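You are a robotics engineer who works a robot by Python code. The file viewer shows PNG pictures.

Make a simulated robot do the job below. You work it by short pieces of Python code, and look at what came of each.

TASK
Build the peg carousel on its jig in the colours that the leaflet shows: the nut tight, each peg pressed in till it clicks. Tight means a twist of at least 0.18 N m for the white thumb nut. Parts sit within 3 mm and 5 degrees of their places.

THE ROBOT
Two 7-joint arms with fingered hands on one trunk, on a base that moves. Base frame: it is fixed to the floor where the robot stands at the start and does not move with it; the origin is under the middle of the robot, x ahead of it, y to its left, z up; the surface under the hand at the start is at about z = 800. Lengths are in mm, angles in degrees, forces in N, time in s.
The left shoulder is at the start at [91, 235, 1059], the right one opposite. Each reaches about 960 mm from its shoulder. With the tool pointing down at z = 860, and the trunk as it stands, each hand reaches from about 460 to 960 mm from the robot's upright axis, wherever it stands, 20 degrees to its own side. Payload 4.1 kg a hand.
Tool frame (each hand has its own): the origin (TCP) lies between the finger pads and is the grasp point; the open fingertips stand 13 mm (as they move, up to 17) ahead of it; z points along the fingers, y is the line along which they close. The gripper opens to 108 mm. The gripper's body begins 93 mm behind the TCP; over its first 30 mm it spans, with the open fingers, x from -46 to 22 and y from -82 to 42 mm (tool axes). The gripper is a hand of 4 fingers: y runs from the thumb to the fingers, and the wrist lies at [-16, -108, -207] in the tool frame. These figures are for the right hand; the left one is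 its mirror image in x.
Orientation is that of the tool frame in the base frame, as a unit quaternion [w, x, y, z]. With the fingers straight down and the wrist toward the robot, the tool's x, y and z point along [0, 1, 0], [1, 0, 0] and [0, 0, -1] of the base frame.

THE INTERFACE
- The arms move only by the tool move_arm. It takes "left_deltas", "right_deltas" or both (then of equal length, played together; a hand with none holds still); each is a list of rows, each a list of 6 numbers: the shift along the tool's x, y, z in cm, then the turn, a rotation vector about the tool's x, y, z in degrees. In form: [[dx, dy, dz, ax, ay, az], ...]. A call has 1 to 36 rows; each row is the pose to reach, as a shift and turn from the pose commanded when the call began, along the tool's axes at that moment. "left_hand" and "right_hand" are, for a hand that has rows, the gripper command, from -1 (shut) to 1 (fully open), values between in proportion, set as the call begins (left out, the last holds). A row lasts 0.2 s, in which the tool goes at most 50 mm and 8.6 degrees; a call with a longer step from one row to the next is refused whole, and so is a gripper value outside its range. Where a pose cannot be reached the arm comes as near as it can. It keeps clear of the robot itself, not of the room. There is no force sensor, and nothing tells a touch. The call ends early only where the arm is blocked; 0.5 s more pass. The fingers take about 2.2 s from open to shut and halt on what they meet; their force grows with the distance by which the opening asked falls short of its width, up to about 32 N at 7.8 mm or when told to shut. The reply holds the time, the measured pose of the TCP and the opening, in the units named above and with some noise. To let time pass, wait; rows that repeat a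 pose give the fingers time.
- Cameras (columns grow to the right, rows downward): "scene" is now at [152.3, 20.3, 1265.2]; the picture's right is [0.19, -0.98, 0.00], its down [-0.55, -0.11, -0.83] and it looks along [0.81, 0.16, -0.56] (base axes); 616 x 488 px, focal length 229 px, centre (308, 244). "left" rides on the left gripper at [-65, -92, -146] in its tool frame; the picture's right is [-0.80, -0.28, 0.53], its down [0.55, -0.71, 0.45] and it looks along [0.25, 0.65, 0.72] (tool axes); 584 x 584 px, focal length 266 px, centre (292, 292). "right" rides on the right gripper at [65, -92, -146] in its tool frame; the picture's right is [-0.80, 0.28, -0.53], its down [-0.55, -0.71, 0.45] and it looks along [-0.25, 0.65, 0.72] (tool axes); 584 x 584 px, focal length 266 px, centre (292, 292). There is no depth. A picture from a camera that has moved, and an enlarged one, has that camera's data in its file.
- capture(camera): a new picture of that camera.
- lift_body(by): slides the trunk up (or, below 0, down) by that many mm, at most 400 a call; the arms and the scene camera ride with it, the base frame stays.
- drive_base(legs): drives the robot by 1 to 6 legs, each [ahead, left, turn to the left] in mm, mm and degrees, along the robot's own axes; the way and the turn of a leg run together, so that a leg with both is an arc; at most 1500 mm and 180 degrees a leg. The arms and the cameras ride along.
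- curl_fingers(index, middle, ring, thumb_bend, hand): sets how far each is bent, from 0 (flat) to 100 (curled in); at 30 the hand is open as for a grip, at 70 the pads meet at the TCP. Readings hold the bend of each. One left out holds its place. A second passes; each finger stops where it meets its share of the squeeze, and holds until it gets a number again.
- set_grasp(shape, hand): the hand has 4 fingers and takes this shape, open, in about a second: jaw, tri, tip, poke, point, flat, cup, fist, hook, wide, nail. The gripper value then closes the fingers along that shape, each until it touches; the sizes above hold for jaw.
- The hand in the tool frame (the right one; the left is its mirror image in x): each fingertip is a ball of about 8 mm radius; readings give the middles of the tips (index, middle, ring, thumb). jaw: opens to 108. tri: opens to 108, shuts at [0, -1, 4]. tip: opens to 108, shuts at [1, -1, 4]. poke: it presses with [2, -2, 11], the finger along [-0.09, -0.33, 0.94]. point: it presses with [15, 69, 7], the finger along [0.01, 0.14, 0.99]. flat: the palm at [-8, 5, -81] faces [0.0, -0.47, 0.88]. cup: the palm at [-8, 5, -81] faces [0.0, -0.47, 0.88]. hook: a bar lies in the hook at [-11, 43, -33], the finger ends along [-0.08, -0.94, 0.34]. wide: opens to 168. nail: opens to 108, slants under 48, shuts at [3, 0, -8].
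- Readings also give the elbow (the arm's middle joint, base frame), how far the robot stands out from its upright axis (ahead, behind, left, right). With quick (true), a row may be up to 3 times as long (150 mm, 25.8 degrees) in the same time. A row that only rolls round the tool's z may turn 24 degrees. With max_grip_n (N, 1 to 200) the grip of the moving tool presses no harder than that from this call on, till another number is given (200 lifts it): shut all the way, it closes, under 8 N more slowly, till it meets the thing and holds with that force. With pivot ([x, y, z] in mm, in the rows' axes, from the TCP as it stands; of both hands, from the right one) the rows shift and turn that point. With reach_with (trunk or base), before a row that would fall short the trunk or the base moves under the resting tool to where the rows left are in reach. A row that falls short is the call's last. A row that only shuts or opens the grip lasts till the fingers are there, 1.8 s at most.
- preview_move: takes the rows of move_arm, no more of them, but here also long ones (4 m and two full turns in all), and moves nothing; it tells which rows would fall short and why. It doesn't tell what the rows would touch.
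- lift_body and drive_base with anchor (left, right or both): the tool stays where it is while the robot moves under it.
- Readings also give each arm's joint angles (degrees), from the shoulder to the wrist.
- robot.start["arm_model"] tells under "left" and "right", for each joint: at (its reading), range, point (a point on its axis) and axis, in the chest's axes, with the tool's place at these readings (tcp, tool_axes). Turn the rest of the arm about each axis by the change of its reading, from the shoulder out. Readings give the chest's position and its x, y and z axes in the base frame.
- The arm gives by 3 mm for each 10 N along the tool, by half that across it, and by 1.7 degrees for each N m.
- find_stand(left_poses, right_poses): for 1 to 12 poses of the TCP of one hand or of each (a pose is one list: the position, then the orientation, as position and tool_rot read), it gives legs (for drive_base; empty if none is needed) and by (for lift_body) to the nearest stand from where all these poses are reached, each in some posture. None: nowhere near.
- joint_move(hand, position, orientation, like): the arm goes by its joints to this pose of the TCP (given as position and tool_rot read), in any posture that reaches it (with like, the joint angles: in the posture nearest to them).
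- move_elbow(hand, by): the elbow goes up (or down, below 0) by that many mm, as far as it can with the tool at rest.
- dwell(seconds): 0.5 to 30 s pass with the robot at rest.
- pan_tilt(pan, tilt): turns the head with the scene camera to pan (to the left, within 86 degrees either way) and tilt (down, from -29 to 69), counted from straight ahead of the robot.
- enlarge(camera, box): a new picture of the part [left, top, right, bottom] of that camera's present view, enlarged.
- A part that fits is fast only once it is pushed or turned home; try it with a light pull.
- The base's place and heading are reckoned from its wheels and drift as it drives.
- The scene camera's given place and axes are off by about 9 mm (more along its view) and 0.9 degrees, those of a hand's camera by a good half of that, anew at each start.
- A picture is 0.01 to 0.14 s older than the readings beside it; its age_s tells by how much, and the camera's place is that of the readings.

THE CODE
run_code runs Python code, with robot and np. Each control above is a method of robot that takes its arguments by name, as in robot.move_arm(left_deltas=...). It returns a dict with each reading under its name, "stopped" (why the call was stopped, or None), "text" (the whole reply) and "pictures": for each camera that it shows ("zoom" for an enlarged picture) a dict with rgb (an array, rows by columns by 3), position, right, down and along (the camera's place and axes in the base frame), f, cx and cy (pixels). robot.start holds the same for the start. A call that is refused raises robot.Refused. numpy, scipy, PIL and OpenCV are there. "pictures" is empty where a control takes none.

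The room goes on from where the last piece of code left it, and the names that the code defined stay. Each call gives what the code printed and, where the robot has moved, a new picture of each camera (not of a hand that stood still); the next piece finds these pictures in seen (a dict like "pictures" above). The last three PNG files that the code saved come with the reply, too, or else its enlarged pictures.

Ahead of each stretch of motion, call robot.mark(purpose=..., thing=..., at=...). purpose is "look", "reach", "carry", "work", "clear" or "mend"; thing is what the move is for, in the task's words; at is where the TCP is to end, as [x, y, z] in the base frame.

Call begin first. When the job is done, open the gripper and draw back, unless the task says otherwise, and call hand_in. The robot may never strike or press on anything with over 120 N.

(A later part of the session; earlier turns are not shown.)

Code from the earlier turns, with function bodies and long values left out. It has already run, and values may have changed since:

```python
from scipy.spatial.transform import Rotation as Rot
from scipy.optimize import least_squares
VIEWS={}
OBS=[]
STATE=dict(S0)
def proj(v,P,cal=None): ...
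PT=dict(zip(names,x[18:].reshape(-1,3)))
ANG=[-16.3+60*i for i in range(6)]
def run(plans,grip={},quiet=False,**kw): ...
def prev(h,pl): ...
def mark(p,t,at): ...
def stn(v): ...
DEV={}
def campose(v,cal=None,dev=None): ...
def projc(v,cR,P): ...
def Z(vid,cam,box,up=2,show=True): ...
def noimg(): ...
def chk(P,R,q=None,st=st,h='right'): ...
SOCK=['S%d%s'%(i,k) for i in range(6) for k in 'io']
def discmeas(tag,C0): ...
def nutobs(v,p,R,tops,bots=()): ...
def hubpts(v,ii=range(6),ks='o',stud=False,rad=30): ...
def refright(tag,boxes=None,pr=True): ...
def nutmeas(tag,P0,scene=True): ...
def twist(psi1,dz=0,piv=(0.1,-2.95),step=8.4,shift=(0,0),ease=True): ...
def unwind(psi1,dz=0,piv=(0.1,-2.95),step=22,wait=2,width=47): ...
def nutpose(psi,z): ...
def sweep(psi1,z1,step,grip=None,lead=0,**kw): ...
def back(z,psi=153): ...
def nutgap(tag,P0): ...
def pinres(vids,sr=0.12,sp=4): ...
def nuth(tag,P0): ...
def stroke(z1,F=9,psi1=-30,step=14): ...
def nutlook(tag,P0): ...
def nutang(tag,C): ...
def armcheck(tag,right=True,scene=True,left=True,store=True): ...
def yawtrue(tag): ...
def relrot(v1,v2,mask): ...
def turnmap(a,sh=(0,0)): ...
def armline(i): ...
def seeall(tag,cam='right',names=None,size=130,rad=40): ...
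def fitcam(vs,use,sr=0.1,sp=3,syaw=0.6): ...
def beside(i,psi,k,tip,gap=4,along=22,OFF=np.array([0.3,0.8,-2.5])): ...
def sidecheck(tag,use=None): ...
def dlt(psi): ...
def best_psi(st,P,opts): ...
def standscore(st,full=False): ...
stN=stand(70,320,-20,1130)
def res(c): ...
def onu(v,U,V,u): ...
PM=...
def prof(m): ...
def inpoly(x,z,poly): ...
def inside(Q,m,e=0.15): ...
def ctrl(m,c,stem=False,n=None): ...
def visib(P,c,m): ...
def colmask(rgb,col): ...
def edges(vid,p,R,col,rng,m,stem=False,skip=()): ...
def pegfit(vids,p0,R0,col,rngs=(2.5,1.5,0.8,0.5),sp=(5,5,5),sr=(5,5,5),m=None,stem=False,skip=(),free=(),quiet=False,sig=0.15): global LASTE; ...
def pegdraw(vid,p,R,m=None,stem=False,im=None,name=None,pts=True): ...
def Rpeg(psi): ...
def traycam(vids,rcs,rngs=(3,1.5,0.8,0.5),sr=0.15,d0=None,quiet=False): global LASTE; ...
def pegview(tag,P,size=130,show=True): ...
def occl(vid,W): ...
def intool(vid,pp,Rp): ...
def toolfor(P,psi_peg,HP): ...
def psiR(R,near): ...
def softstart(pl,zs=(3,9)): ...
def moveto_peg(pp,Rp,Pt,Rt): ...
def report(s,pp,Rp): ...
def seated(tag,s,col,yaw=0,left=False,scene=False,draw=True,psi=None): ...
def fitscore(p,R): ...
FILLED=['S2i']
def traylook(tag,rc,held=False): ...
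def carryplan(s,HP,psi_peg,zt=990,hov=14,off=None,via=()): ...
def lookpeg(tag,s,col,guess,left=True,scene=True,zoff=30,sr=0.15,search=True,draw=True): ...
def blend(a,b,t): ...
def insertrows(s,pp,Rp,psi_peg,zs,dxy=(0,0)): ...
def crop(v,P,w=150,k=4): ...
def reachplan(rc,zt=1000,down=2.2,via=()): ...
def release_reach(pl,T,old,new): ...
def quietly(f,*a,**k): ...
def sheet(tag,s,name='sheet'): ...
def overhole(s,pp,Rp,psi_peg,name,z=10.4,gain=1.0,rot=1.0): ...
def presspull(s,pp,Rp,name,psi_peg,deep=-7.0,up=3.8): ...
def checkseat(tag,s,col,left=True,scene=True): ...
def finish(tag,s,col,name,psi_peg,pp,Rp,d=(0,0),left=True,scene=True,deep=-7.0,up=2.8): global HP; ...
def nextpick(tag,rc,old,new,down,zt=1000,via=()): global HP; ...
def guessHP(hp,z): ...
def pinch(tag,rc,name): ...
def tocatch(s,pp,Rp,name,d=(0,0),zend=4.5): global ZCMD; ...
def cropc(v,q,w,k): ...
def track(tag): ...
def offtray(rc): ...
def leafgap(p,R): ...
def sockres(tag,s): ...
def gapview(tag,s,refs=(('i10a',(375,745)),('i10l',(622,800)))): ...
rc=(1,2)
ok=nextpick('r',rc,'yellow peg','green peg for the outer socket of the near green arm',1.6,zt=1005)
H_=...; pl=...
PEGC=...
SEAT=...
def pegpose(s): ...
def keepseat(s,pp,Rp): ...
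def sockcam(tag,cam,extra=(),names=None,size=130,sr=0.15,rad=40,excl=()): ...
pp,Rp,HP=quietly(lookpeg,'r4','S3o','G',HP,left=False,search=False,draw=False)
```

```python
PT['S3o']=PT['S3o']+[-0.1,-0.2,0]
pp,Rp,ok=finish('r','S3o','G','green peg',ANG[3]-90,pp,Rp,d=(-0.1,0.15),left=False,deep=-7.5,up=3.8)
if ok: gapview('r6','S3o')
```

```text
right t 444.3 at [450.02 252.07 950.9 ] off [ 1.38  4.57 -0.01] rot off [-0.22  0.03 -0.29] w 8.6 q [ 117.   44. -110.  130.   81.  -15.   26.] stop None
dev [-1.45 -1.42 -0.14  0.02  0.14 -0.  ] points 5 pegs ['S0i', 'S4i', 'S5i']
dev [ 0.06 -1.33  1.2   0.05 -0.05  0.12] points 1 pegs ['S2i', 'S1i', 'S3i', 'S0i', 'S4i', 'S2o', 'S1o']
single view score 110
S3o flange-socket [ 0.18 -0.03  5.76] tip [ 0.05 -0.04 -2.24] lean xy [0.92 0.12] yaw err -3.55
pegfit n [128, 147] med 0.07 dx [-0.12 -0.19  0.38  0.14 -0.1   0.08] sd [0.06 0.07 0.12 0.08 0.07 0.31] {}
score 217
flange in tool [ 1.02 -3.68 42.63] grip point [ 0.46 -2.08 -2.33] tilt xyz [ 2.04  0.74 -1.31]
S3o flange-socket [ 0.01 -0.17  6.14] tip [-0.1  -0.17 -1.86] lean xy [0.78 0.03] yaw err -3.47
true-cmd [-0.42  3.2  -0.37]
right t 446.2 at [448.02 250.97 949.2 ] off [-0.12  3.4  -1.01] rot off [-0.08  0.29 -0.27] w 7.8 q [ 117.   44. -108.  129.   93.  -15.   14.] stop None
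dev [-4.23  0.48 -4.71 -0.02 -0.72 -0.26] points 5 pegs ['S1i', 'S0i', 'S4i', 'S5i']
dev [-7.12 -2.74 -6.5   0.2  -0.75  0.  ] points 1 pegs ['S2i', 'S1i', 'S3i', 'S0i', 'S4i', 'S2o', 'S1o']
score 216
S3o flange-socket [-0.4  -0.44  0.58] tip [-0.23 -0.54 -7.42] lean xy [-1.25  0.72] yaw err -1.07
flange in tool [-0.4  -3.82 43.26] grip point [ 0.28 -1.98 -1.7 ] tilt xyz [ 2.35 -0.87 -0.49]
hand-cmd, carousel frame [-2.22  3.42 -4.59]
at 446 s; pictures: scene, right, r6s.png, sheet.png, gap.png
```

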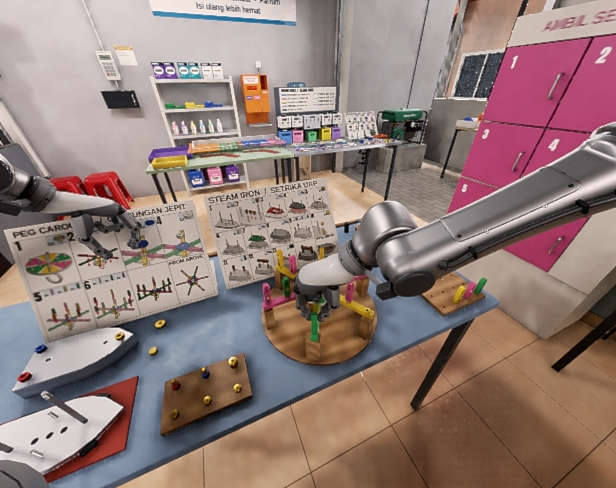

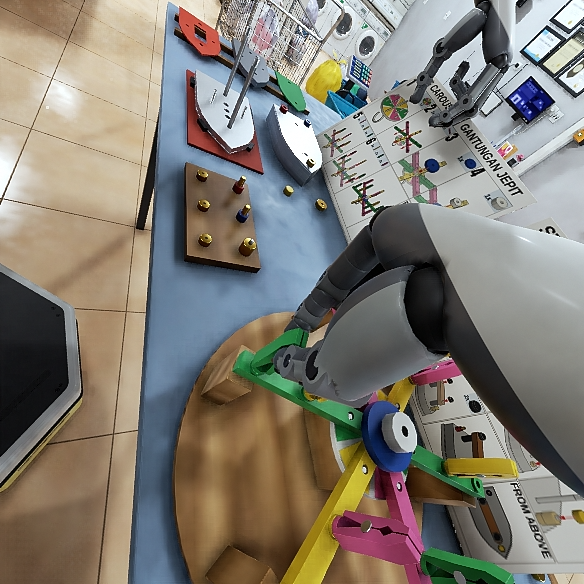

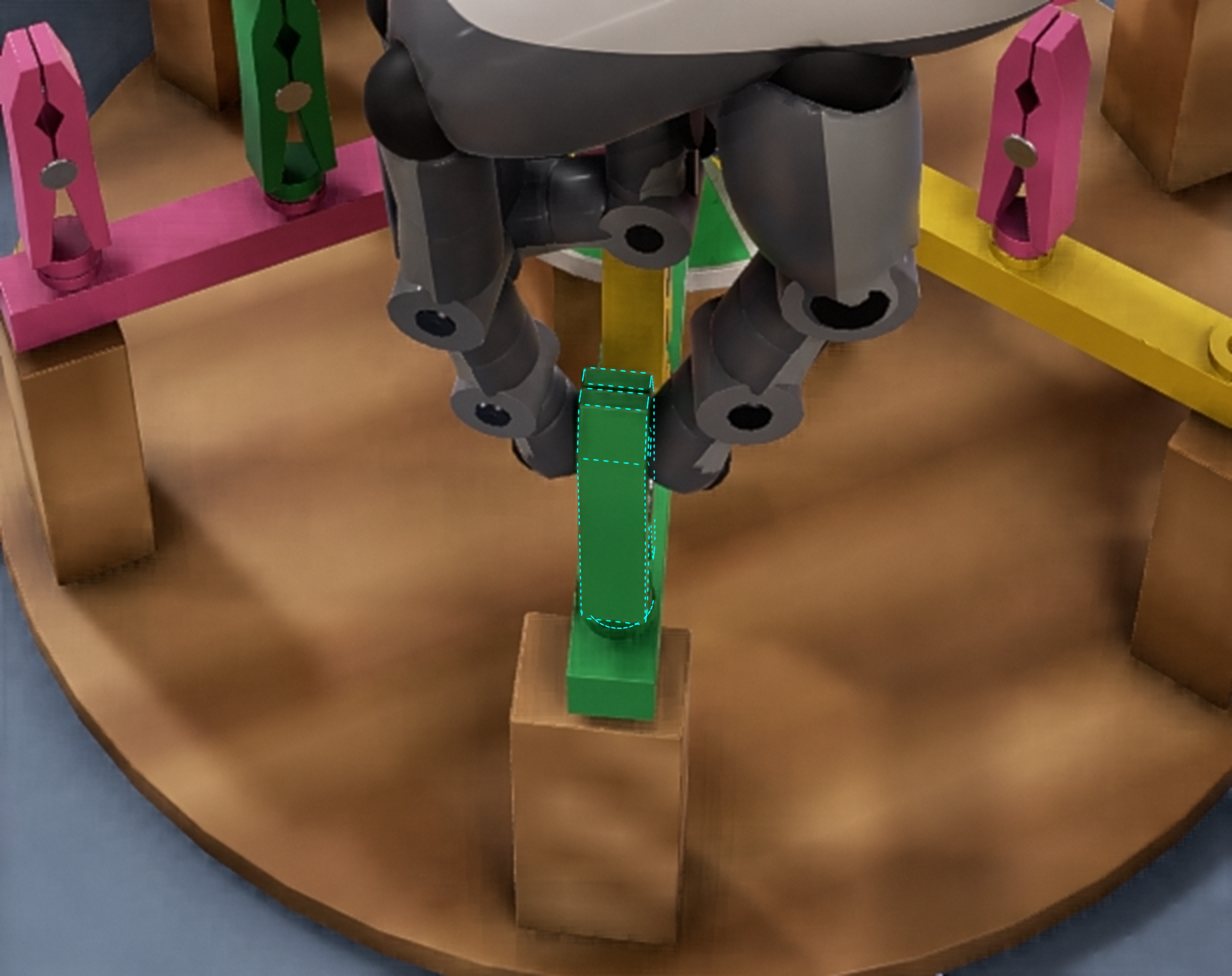

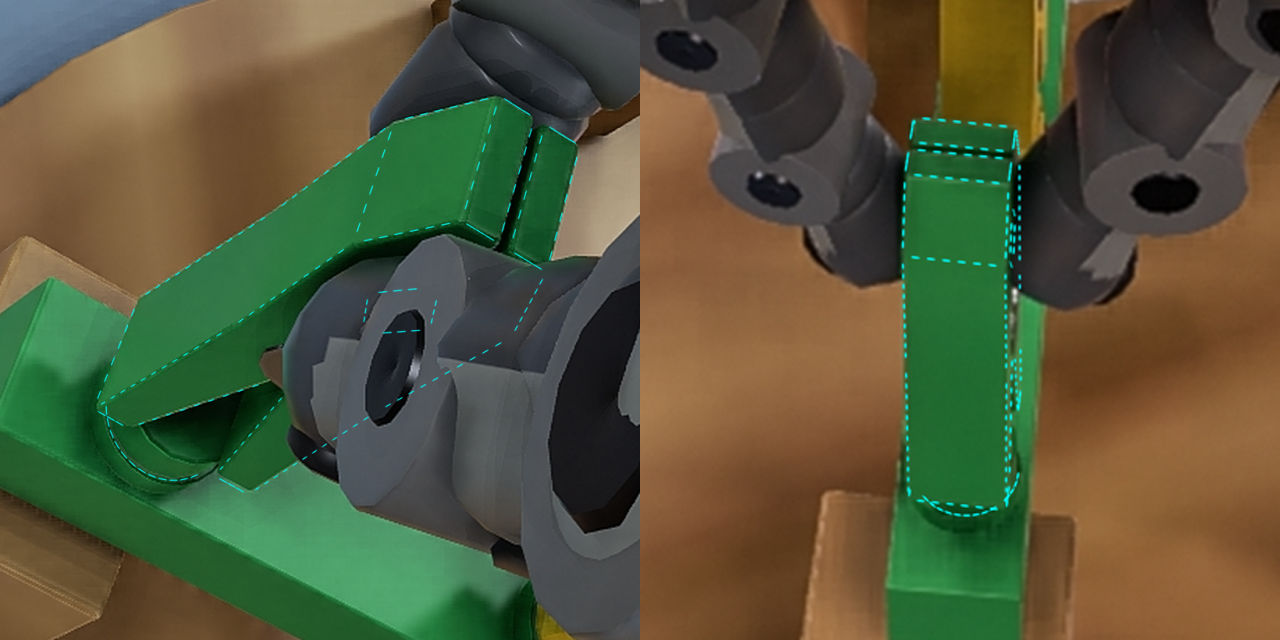

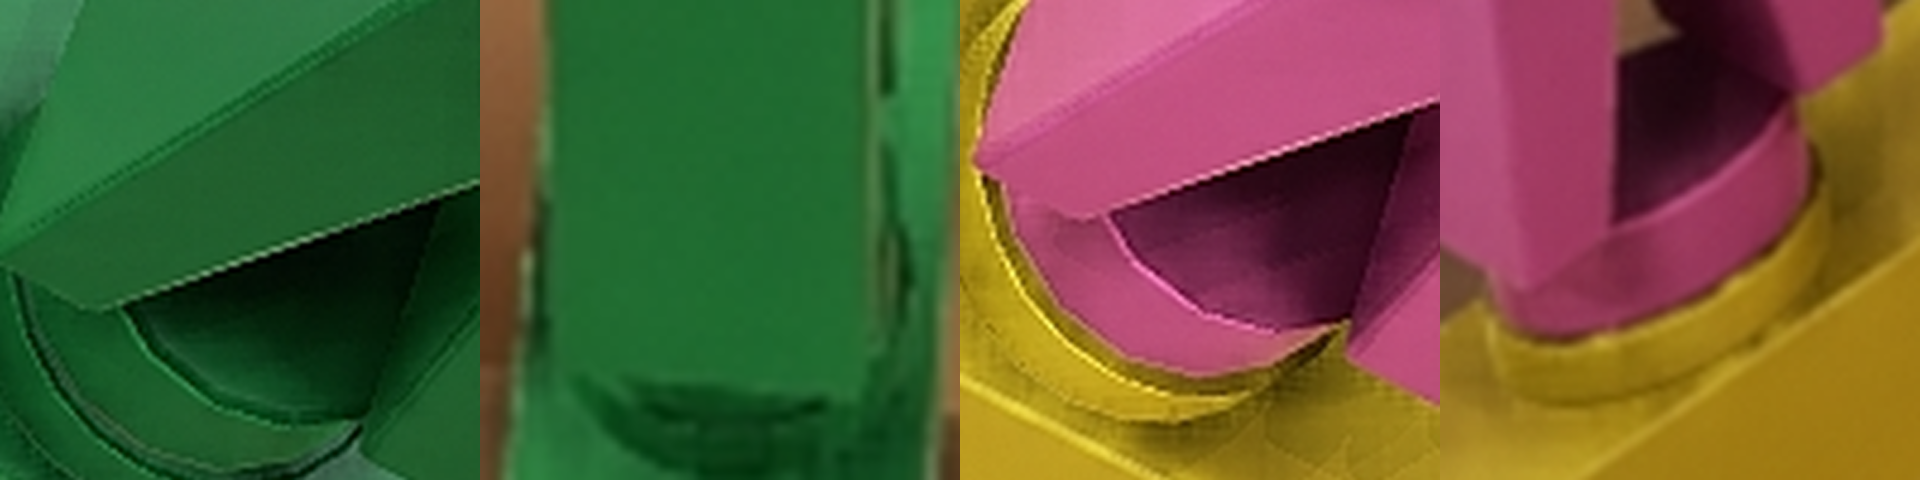

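```python
keepseat('S3o',pp,Rp); FILLED.append('S3o'); rc=(2,3)
ok=nextpick('s',rc,'green peg','green peg for the outer socket of the far green arm',3.1,zt=1005)
track('s2S')
if ok:
    pl,H_=carryplan('S0o',HP,ANG[3]-90,zt=990,hov=12.5,off=(-1.5,1.0,-2.6)); print(np.array([p for p,R in pl[0]]).round(0).T); prev('right',pl)
    chk(H_,pl[0][-1][1],q=np.array(STATE['right_joint angles']),st=stN)
    print({s:round(min(np.linalg.norm((p-PT[s])[:2]) for p,R in pl[0])) for s in FILLED})
noimg()
```

```text
25 every row is in reach
right t 451.6 at [ 551.85 -269.96  864.5 ] off [-3.09  0.34 -1.7 ] rot off [-0.04  0.32 -0.27] w 22.1 q [  93.   71. -111.   90.  113.  -26.   -8.] stop None
[[0.4, 17.5, 3.8], [-8.4, -3.3, -50.7], [-27.5, -8.3, -60.0], [-1.0, -18.8, 2.1]]
traycam dev [ 0.09  0.46 -0.21 -0.11 -0.18 -0.09] n [136, 186, 156] med 0.08
true-cmd [-2.6   0.36 -1.5 ]
score 125 peg moved [-0.11  0.05  0.02]
flange in tool [-0.48 -1.36 44.49] grip point [-0.59 -1.4  -0.51] tilt xyz [-0.05  0.13 -0.01]
right t 452.7 at [ 551.95 -269.96  864.9 ] off [-2.99  0.34 -1.3 ] rot off [-0.02  0.16 -0.27] w 9.4 q [  93.   71. -111.   90.  113.  -26.   -8.] stop None
[[0.7, 9.9, 3.8], [-9.0, -4.5, -52.9], [-26.5, -6.9, -62.0], [-0.8, -12.8, 3.6]] [68.0, 94.0, 96.0, 66.0]
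traycam dev [ 0.58  0.42 -0.09 -0.09 -0.02 -0.07] n [185, 156] med 0.08
true-cmd [-2.41  0.4  -1.29]
score 105 peg moved [-0.47  0.16  0.13]
flange in tool [-0.31 -1.89 44.59] grip point [-0.48 -1.57 -0.41] tilt xyz [ 0.41  0.22 -0.71]
[-0.35 -2.74 44.29]
dev [-1.22  3.55  0.71  0.04 -0.08 -0.28] points 5 pegs ['S2i', 'S1i', 'S3i', 'S0i', 'S4i', 'S5i', 'S2o', 'S1o', 'S3o']
turned 0.28 ANG0 -15.69
[[ 555.  555.  555.  555.  555.  560.  573.  587.  601.  615.  629.  643.  657.  671.  685.  699.  711.  717.  718.  718.]
 [-270. -270. -270. -270. -270. -257. -221. -183. -144. -106.  -69.  -31.    8.   46.   84.  122.  154.  172.  174.  174.]
 [ 869.  875.  885.  909.  942.  979.  991.  991.  991.  992.  992.  993.  993.  994.  994.  994.  992.  980.  966.  961.]]
20 rows; every row is in reach
right fingertips at the last pose, as now bent (base frame): [[716.0, 187.0, 955.0], [721.0, 169.0, 1012.0], [737.0, 160.0, 1021.0], [710.0, 164.0, 956.0]]
err 0.0 marg 39 [ 87.  16. -56.  51. 103. -72. -45.] elbow [ 470. -202.    7.]
{'S2i': 203, 'S1i': 123, 'S3i': 231, 'S0i': 52, 'S4i': 180, 'S5i': 91, 'S2o': 244, 'S1o': 140, 'S3o': 281}
at 453 s; pictures: scene, right, s1a.png, s2a.png, none.png
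```

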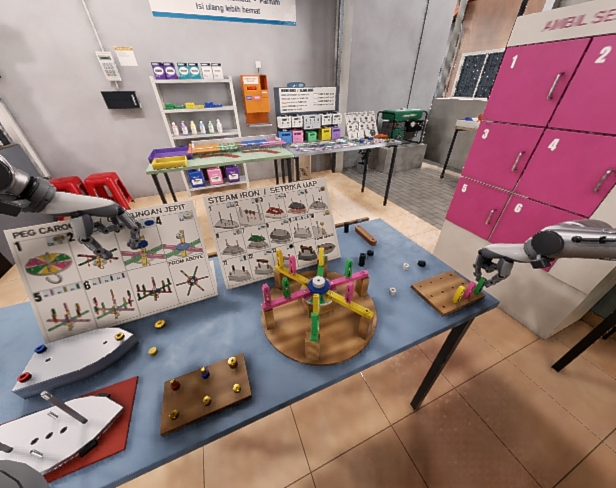

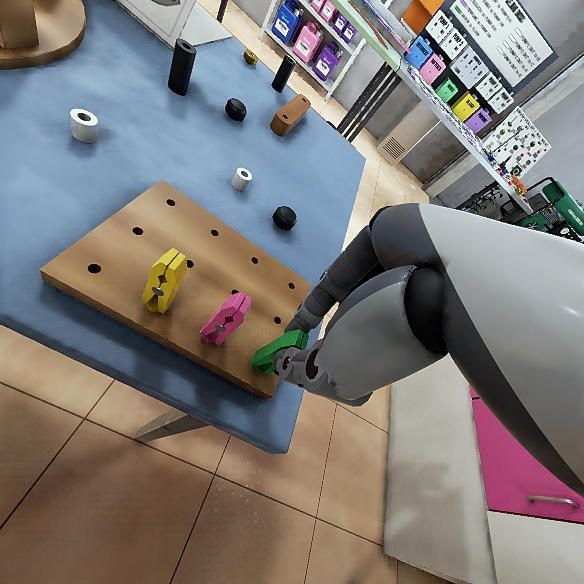

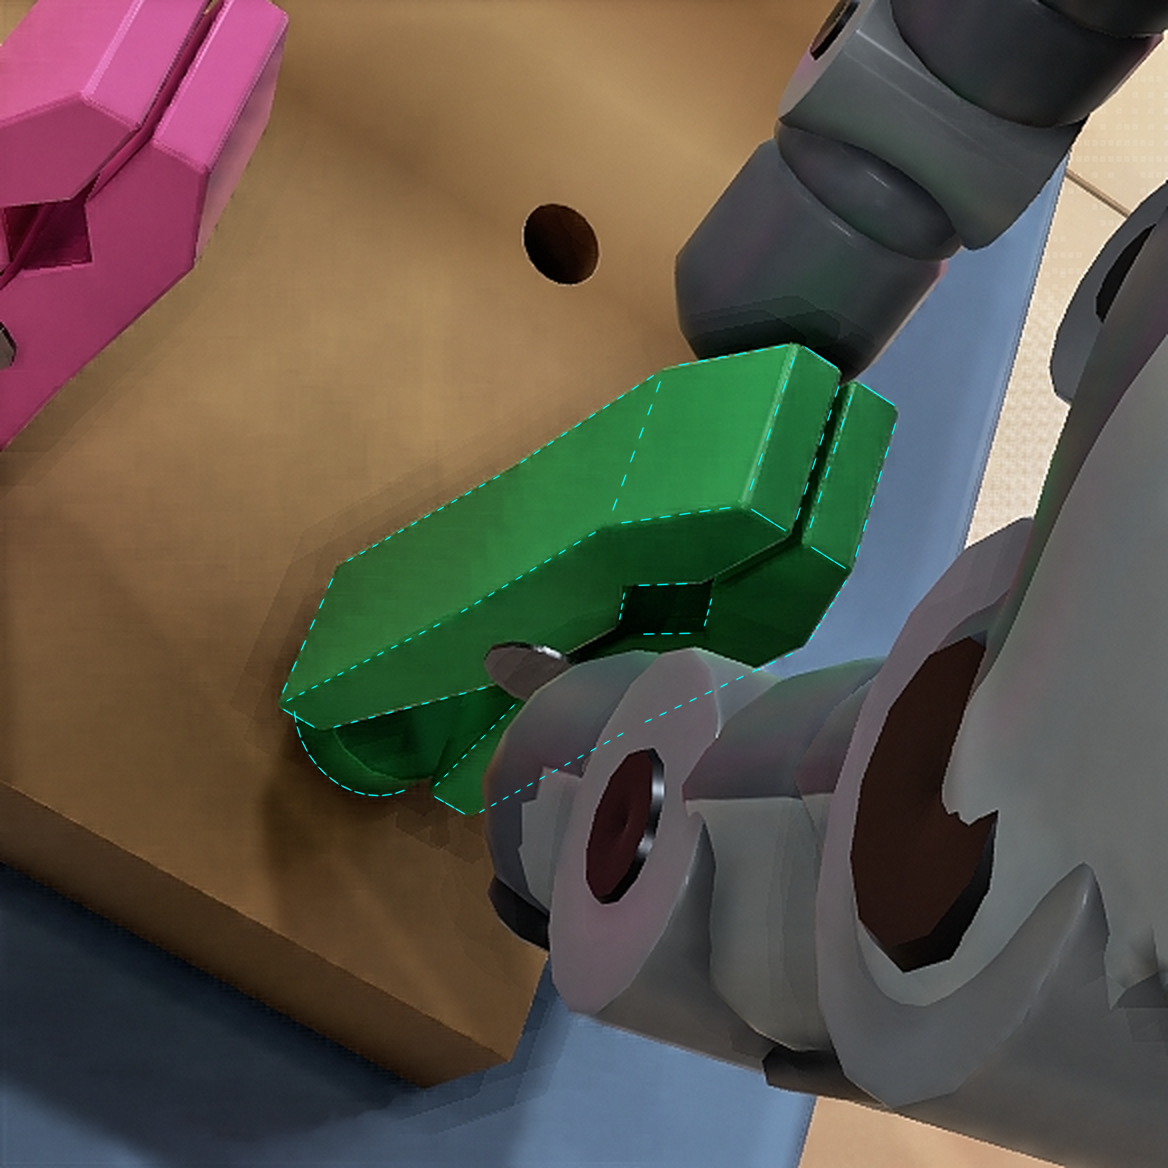

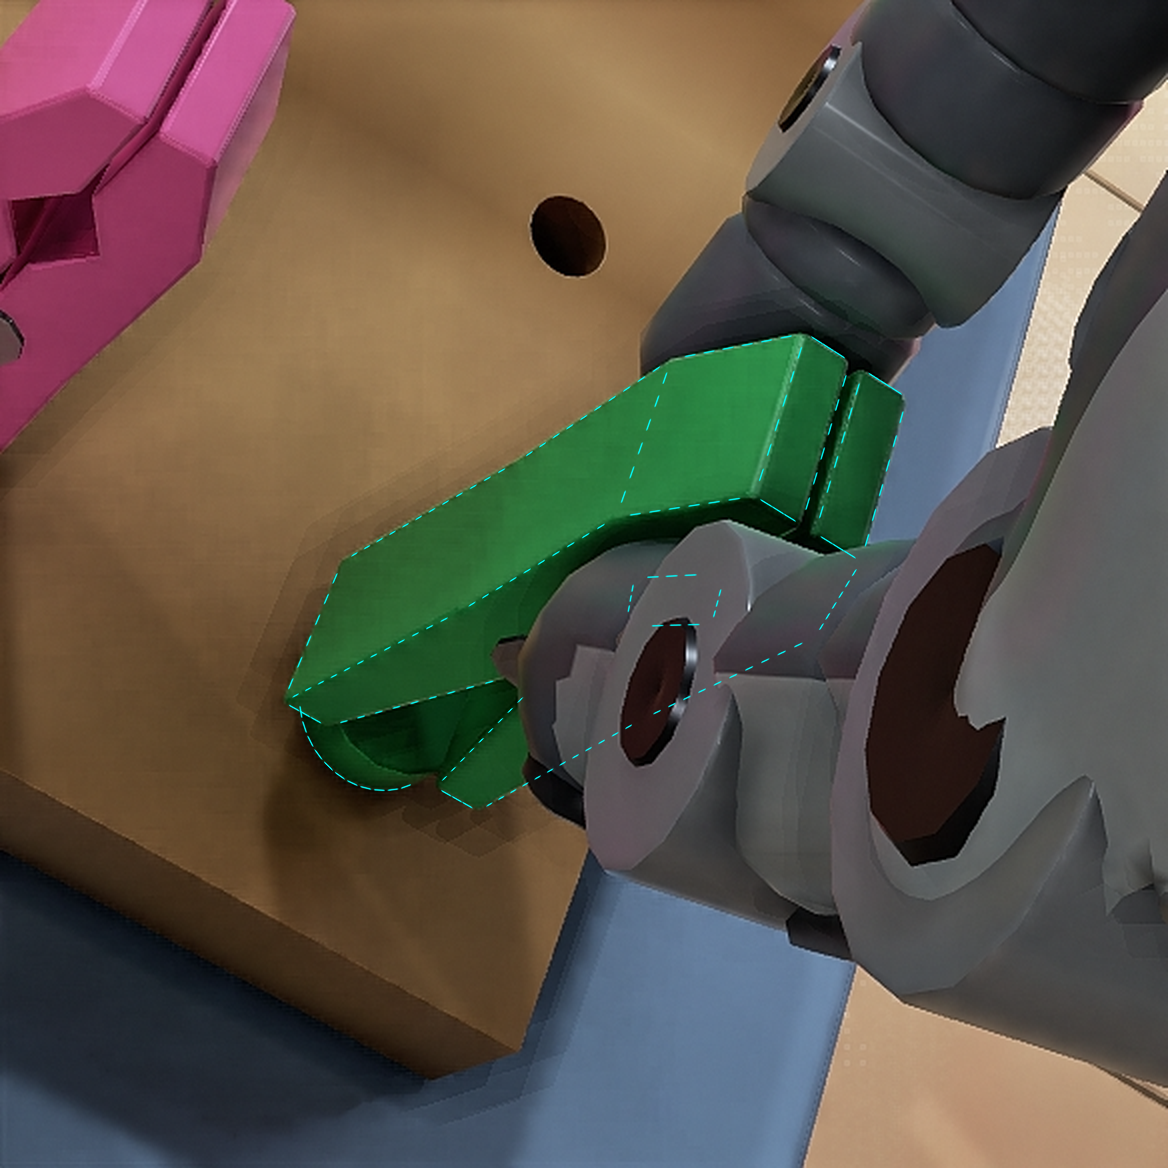

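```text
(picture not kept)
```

```python
mark('carry','green peg to the outer socket of a green arm',H_)
run({'right':pl})
print(STATE['right_fingertips'])
pp,Rp,HP=quietly(lookpeg,'s3','S0o','G',HP); sockres('s3','S0o'); sheet('s3','S0o')
```

```text
right t 458.0 at [718.64 173.17 958.9 ] off [ 0.57 -0.65 -2.23] rot off [-0.12  0.14 -0.17] w 7.7 q [ 98.  22. -80.  53. 129. -62. -50.] stop None
[[0.7, 9.9, 3.8], [-9.3, -3.0, -63.1], [-26.7, -4.9, -71.5], [1.1, -12.3, 2.7]]
dev [-1.43  1.61 -1.03  0.   -0.08 -0.05] points 6 pegs ['S2i', 'S1i', 'S0i', 'S5i', 'S2o', 'S1o']
dev [-2.99 -1.24  0.23  0.11 -0.02  0.  ] points 5 pegs ['S2i', 'S1i', 'S3i', 'S0i', 'S4i', 'S5i', 'S2o', 'S1o', 'S3o']
dev [-0.54 -0.81 -0.31 -0.01 -0.09 -0.06] points 4 pegs ['S2i', 'S1i', 'S5i', 'S2o', 'S1o']
single view score 100
S0o flange-socket [ 0.51 -0.16 12.3 ] tip [ 0.52 -0.14  4.3 ] lean xy [-0.03 -0.09] yaw err -0.72
pegfit n [118, 84, 161] med 0.09 dx [ 0.03  0.09  0.03  0.11 -0.04 -0.1 ] sd [0.03 0.04 0.03 0.05 0.04 0.17] {}
score 273
flange in tool [-0.02 -2.7  43.94] grip point [-0.11 -1.47 -1.05] tilt xyz [ 1.57  0.13 -0.91]
S0o flange-socket [ 0.57 -0.08 12.33] tip [ 0.58 -0.06  4.33] lean xy [-0.11 -0.19] yaw err -0.82
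true-cmd [-0.59  0.88 -3.12]
s3a socket [-0.47 -0.1 ] 3.38 0.04
s3s socket [-2.35  1.56] 3.73 0.234
s3l socket [-0.25 -0.51] 3.3 0.018
at 458 s; pictures: scene, right, s3s.png, s3a.png, sheet.png
```

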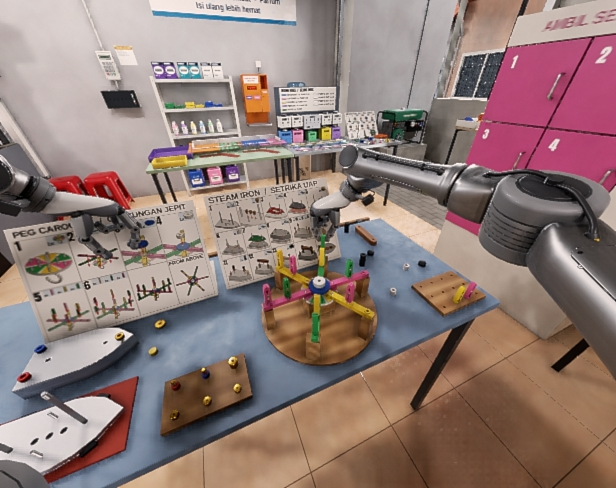

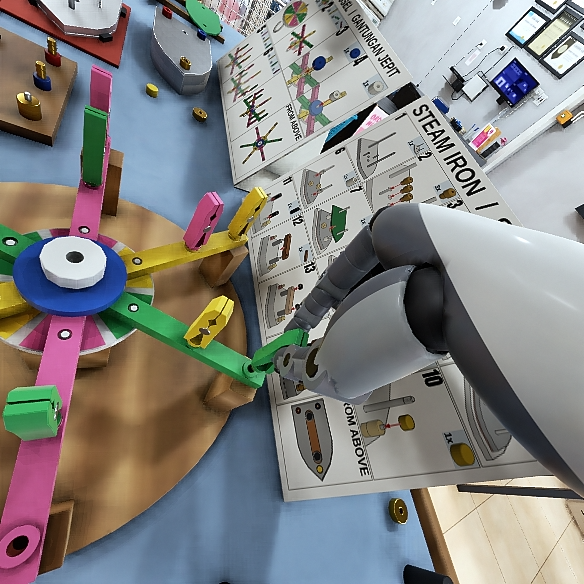

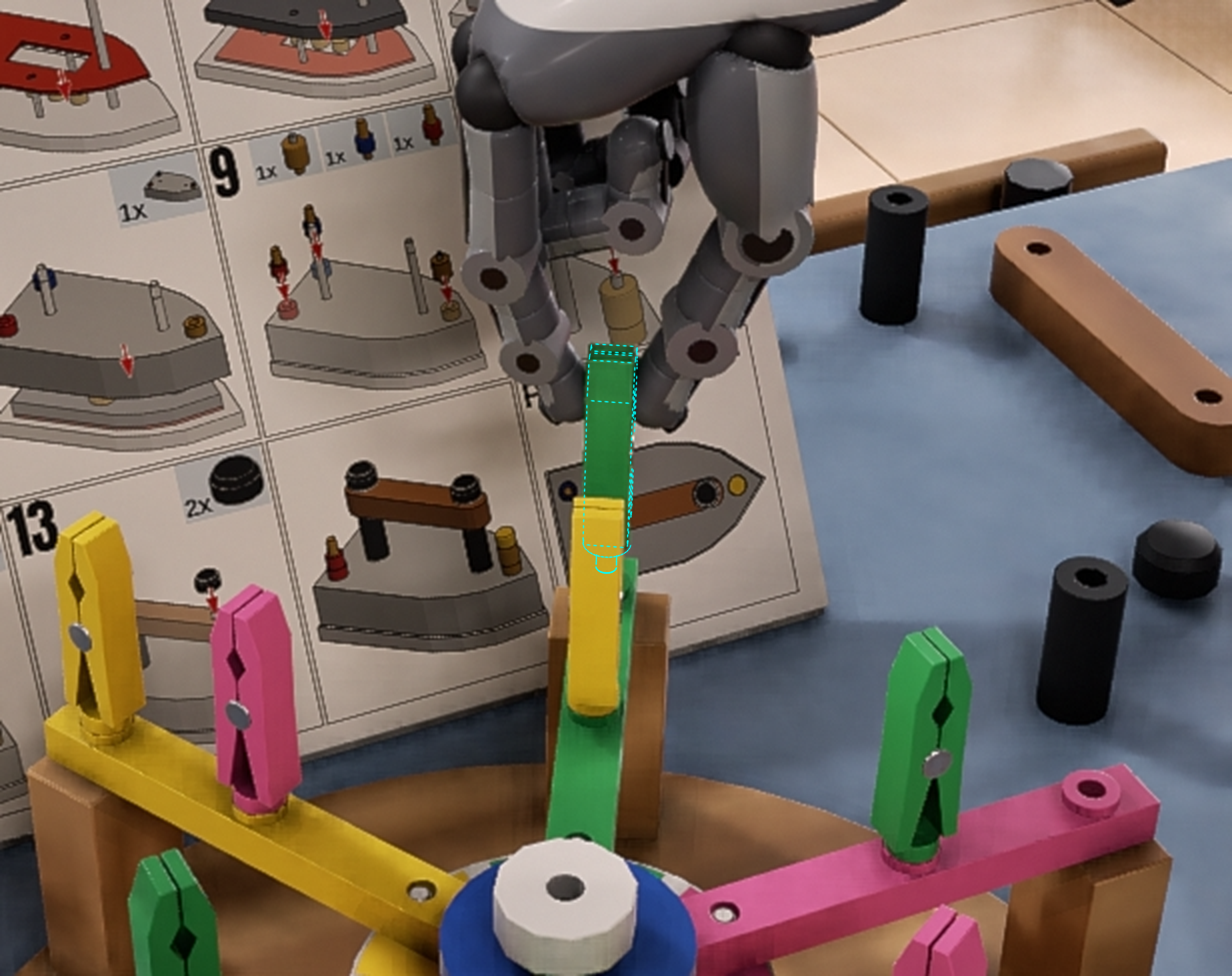

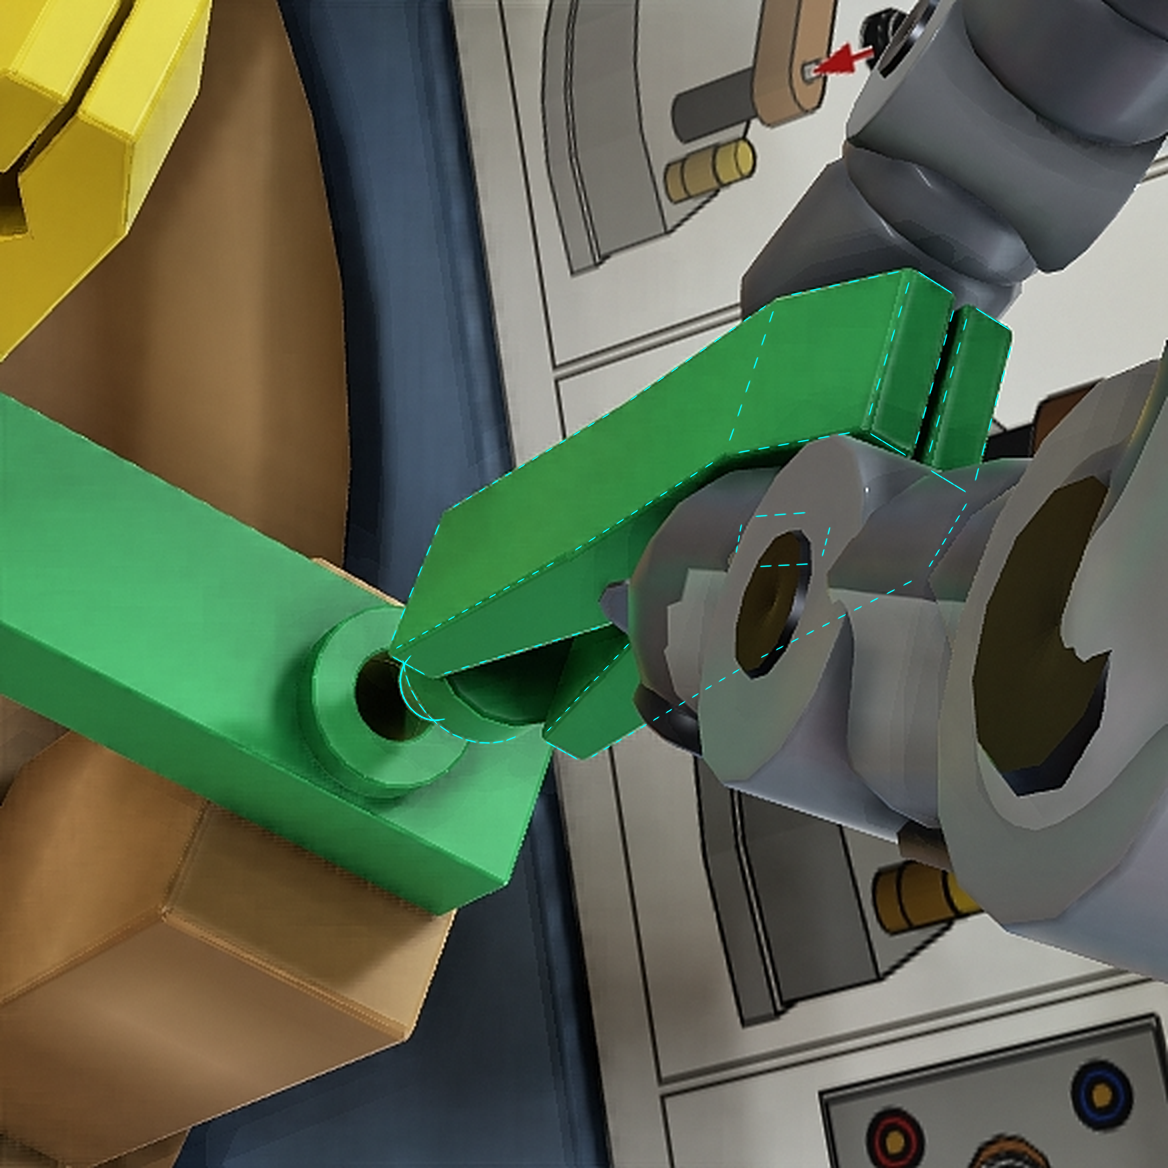

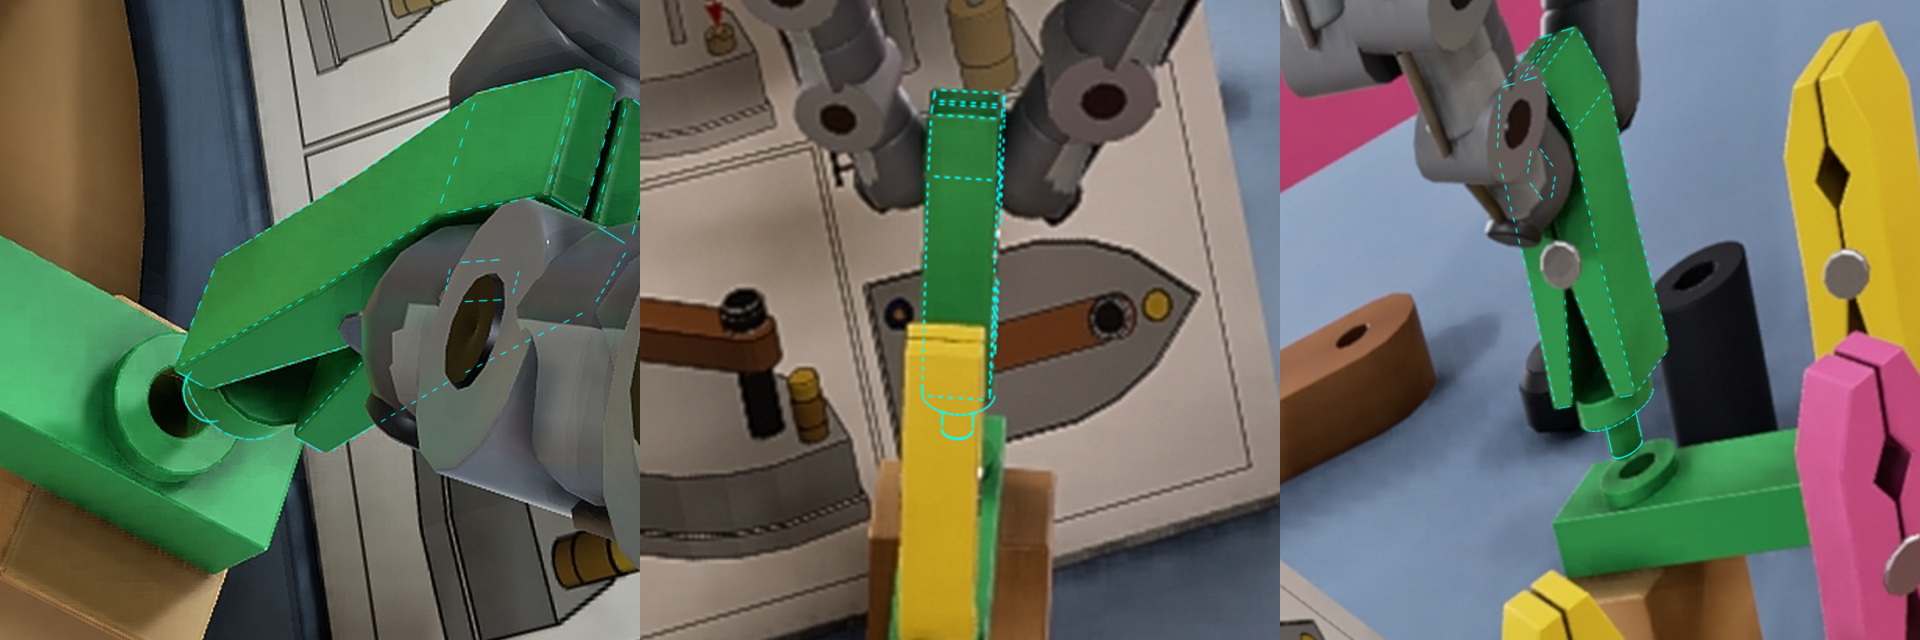

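```python
PT['S0o']=PT['S0o']+np.array([-0.4,-0.25,0])
pp,Rp,ok=finish('s','S0o','G','green peg',ANG[3]-90,pp,Rp,d=(-0.1,0.15),deep=-8,up=3.0)
print(ok)
gapview('s6','S0o')
```

```text
right t 459.3 at [716.75 174.97 952.9 ] off [-0.24  1.2  -0.4 ] rot off [-0.16 -0.09 -0.17] w 7.7 q [ 97.  22. -80.  54. 129. -61. -49.] stop None
dev [-1.17 -0.51 -0.78  0.08 -0.07 -0.05] points 6 pegs ['S2i', 'S1i', 'S0i', 'S5i', 'S2o', 'S1o']
dev [-3.7  -1.55 -0.36  0.13 -0.09  0.02] points 5 pegs ['S2i', 'S1i', 'S3i', 'S0i', 'S4i', 'S5i', 'S2o', 'S1o', 'S3o']
dev [-1.6  -1.16 -0.19  0.02 -0.25 -0.03] points 4 pegs ['S2i', 'S1i', 'S5i', 'S2o', 'S1o']
single view score 103
S0o flange-socket [-0.84 -0.45  8.47] tip [-0.67 -0.36  0.48] lean xy [-1.21 -0.65] yaw err -1.18
pegfit n [121, 76, 146] med 0.10 dx [ 0.38  0.6  -1.58 -0.65  0.34  0.07] sd [0.03 0.04 0.03 0.06 0.05 0.18] {}
score 257
flange in tool [-0.29 -2.65 43.69] grip point [-0.07 -1.43 -1.3 ] tilt xyz [ 1.56 -0.27 -0.63]
S0o flange-socket [-0.27  0.04  6.91] tip [-0.17  0.05 -1.09] lean xy [-0.7  -0.12] yaw err -1.11
true-cmd [-1.17  0.81 -0.96]
right t 461.2 at [717.65 174.67 948.4 ] off [ 0.09  0.84 -3.4 ] rot off [-0.26  0.02 -0.36] w 7.6 q [ 97.  21. -79.  53. 128. -62. -50.] stop None
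dev [ 0.11 -1.22 -2.2   0.49  0.47  0.05] points 6 pegs ['S2i', 'S1i', 'S0i', 'S5i', 'S2o', 'S1o']
dev [ 0.79 -4.36  3.16  0.46  0.46  0.06] points 6 pegs ['S2i', 'S1i', 'S3i', 'S0i', 'S4i', 'S5i', 'S2o', 'S1o', 'S3o']
dev [ 1.48 -2.86  2.37  0.39  0.34 -0.02] points 4 pegs ['S2i', 'S1i', 'S5i', 'S2o', 'S1o']
score 238
S0o flange-socket [-0.19  0.03  0.21] tip [-0.22  0.01 -7.79] lean xy [0.21 0.08] yaw err -0.29
flange in tool [-0.28 -3.1  44.13] grip point [-0.13 -1.43 -0.84] tilt xyz [ 2.13 -0.18 -0.43]
hand-cmd, carousel frame [-1.05  0.92 -5.7 ]
True
at 461 s; pictures: scene, right, s6l.png, sheet.png, gap.png
```

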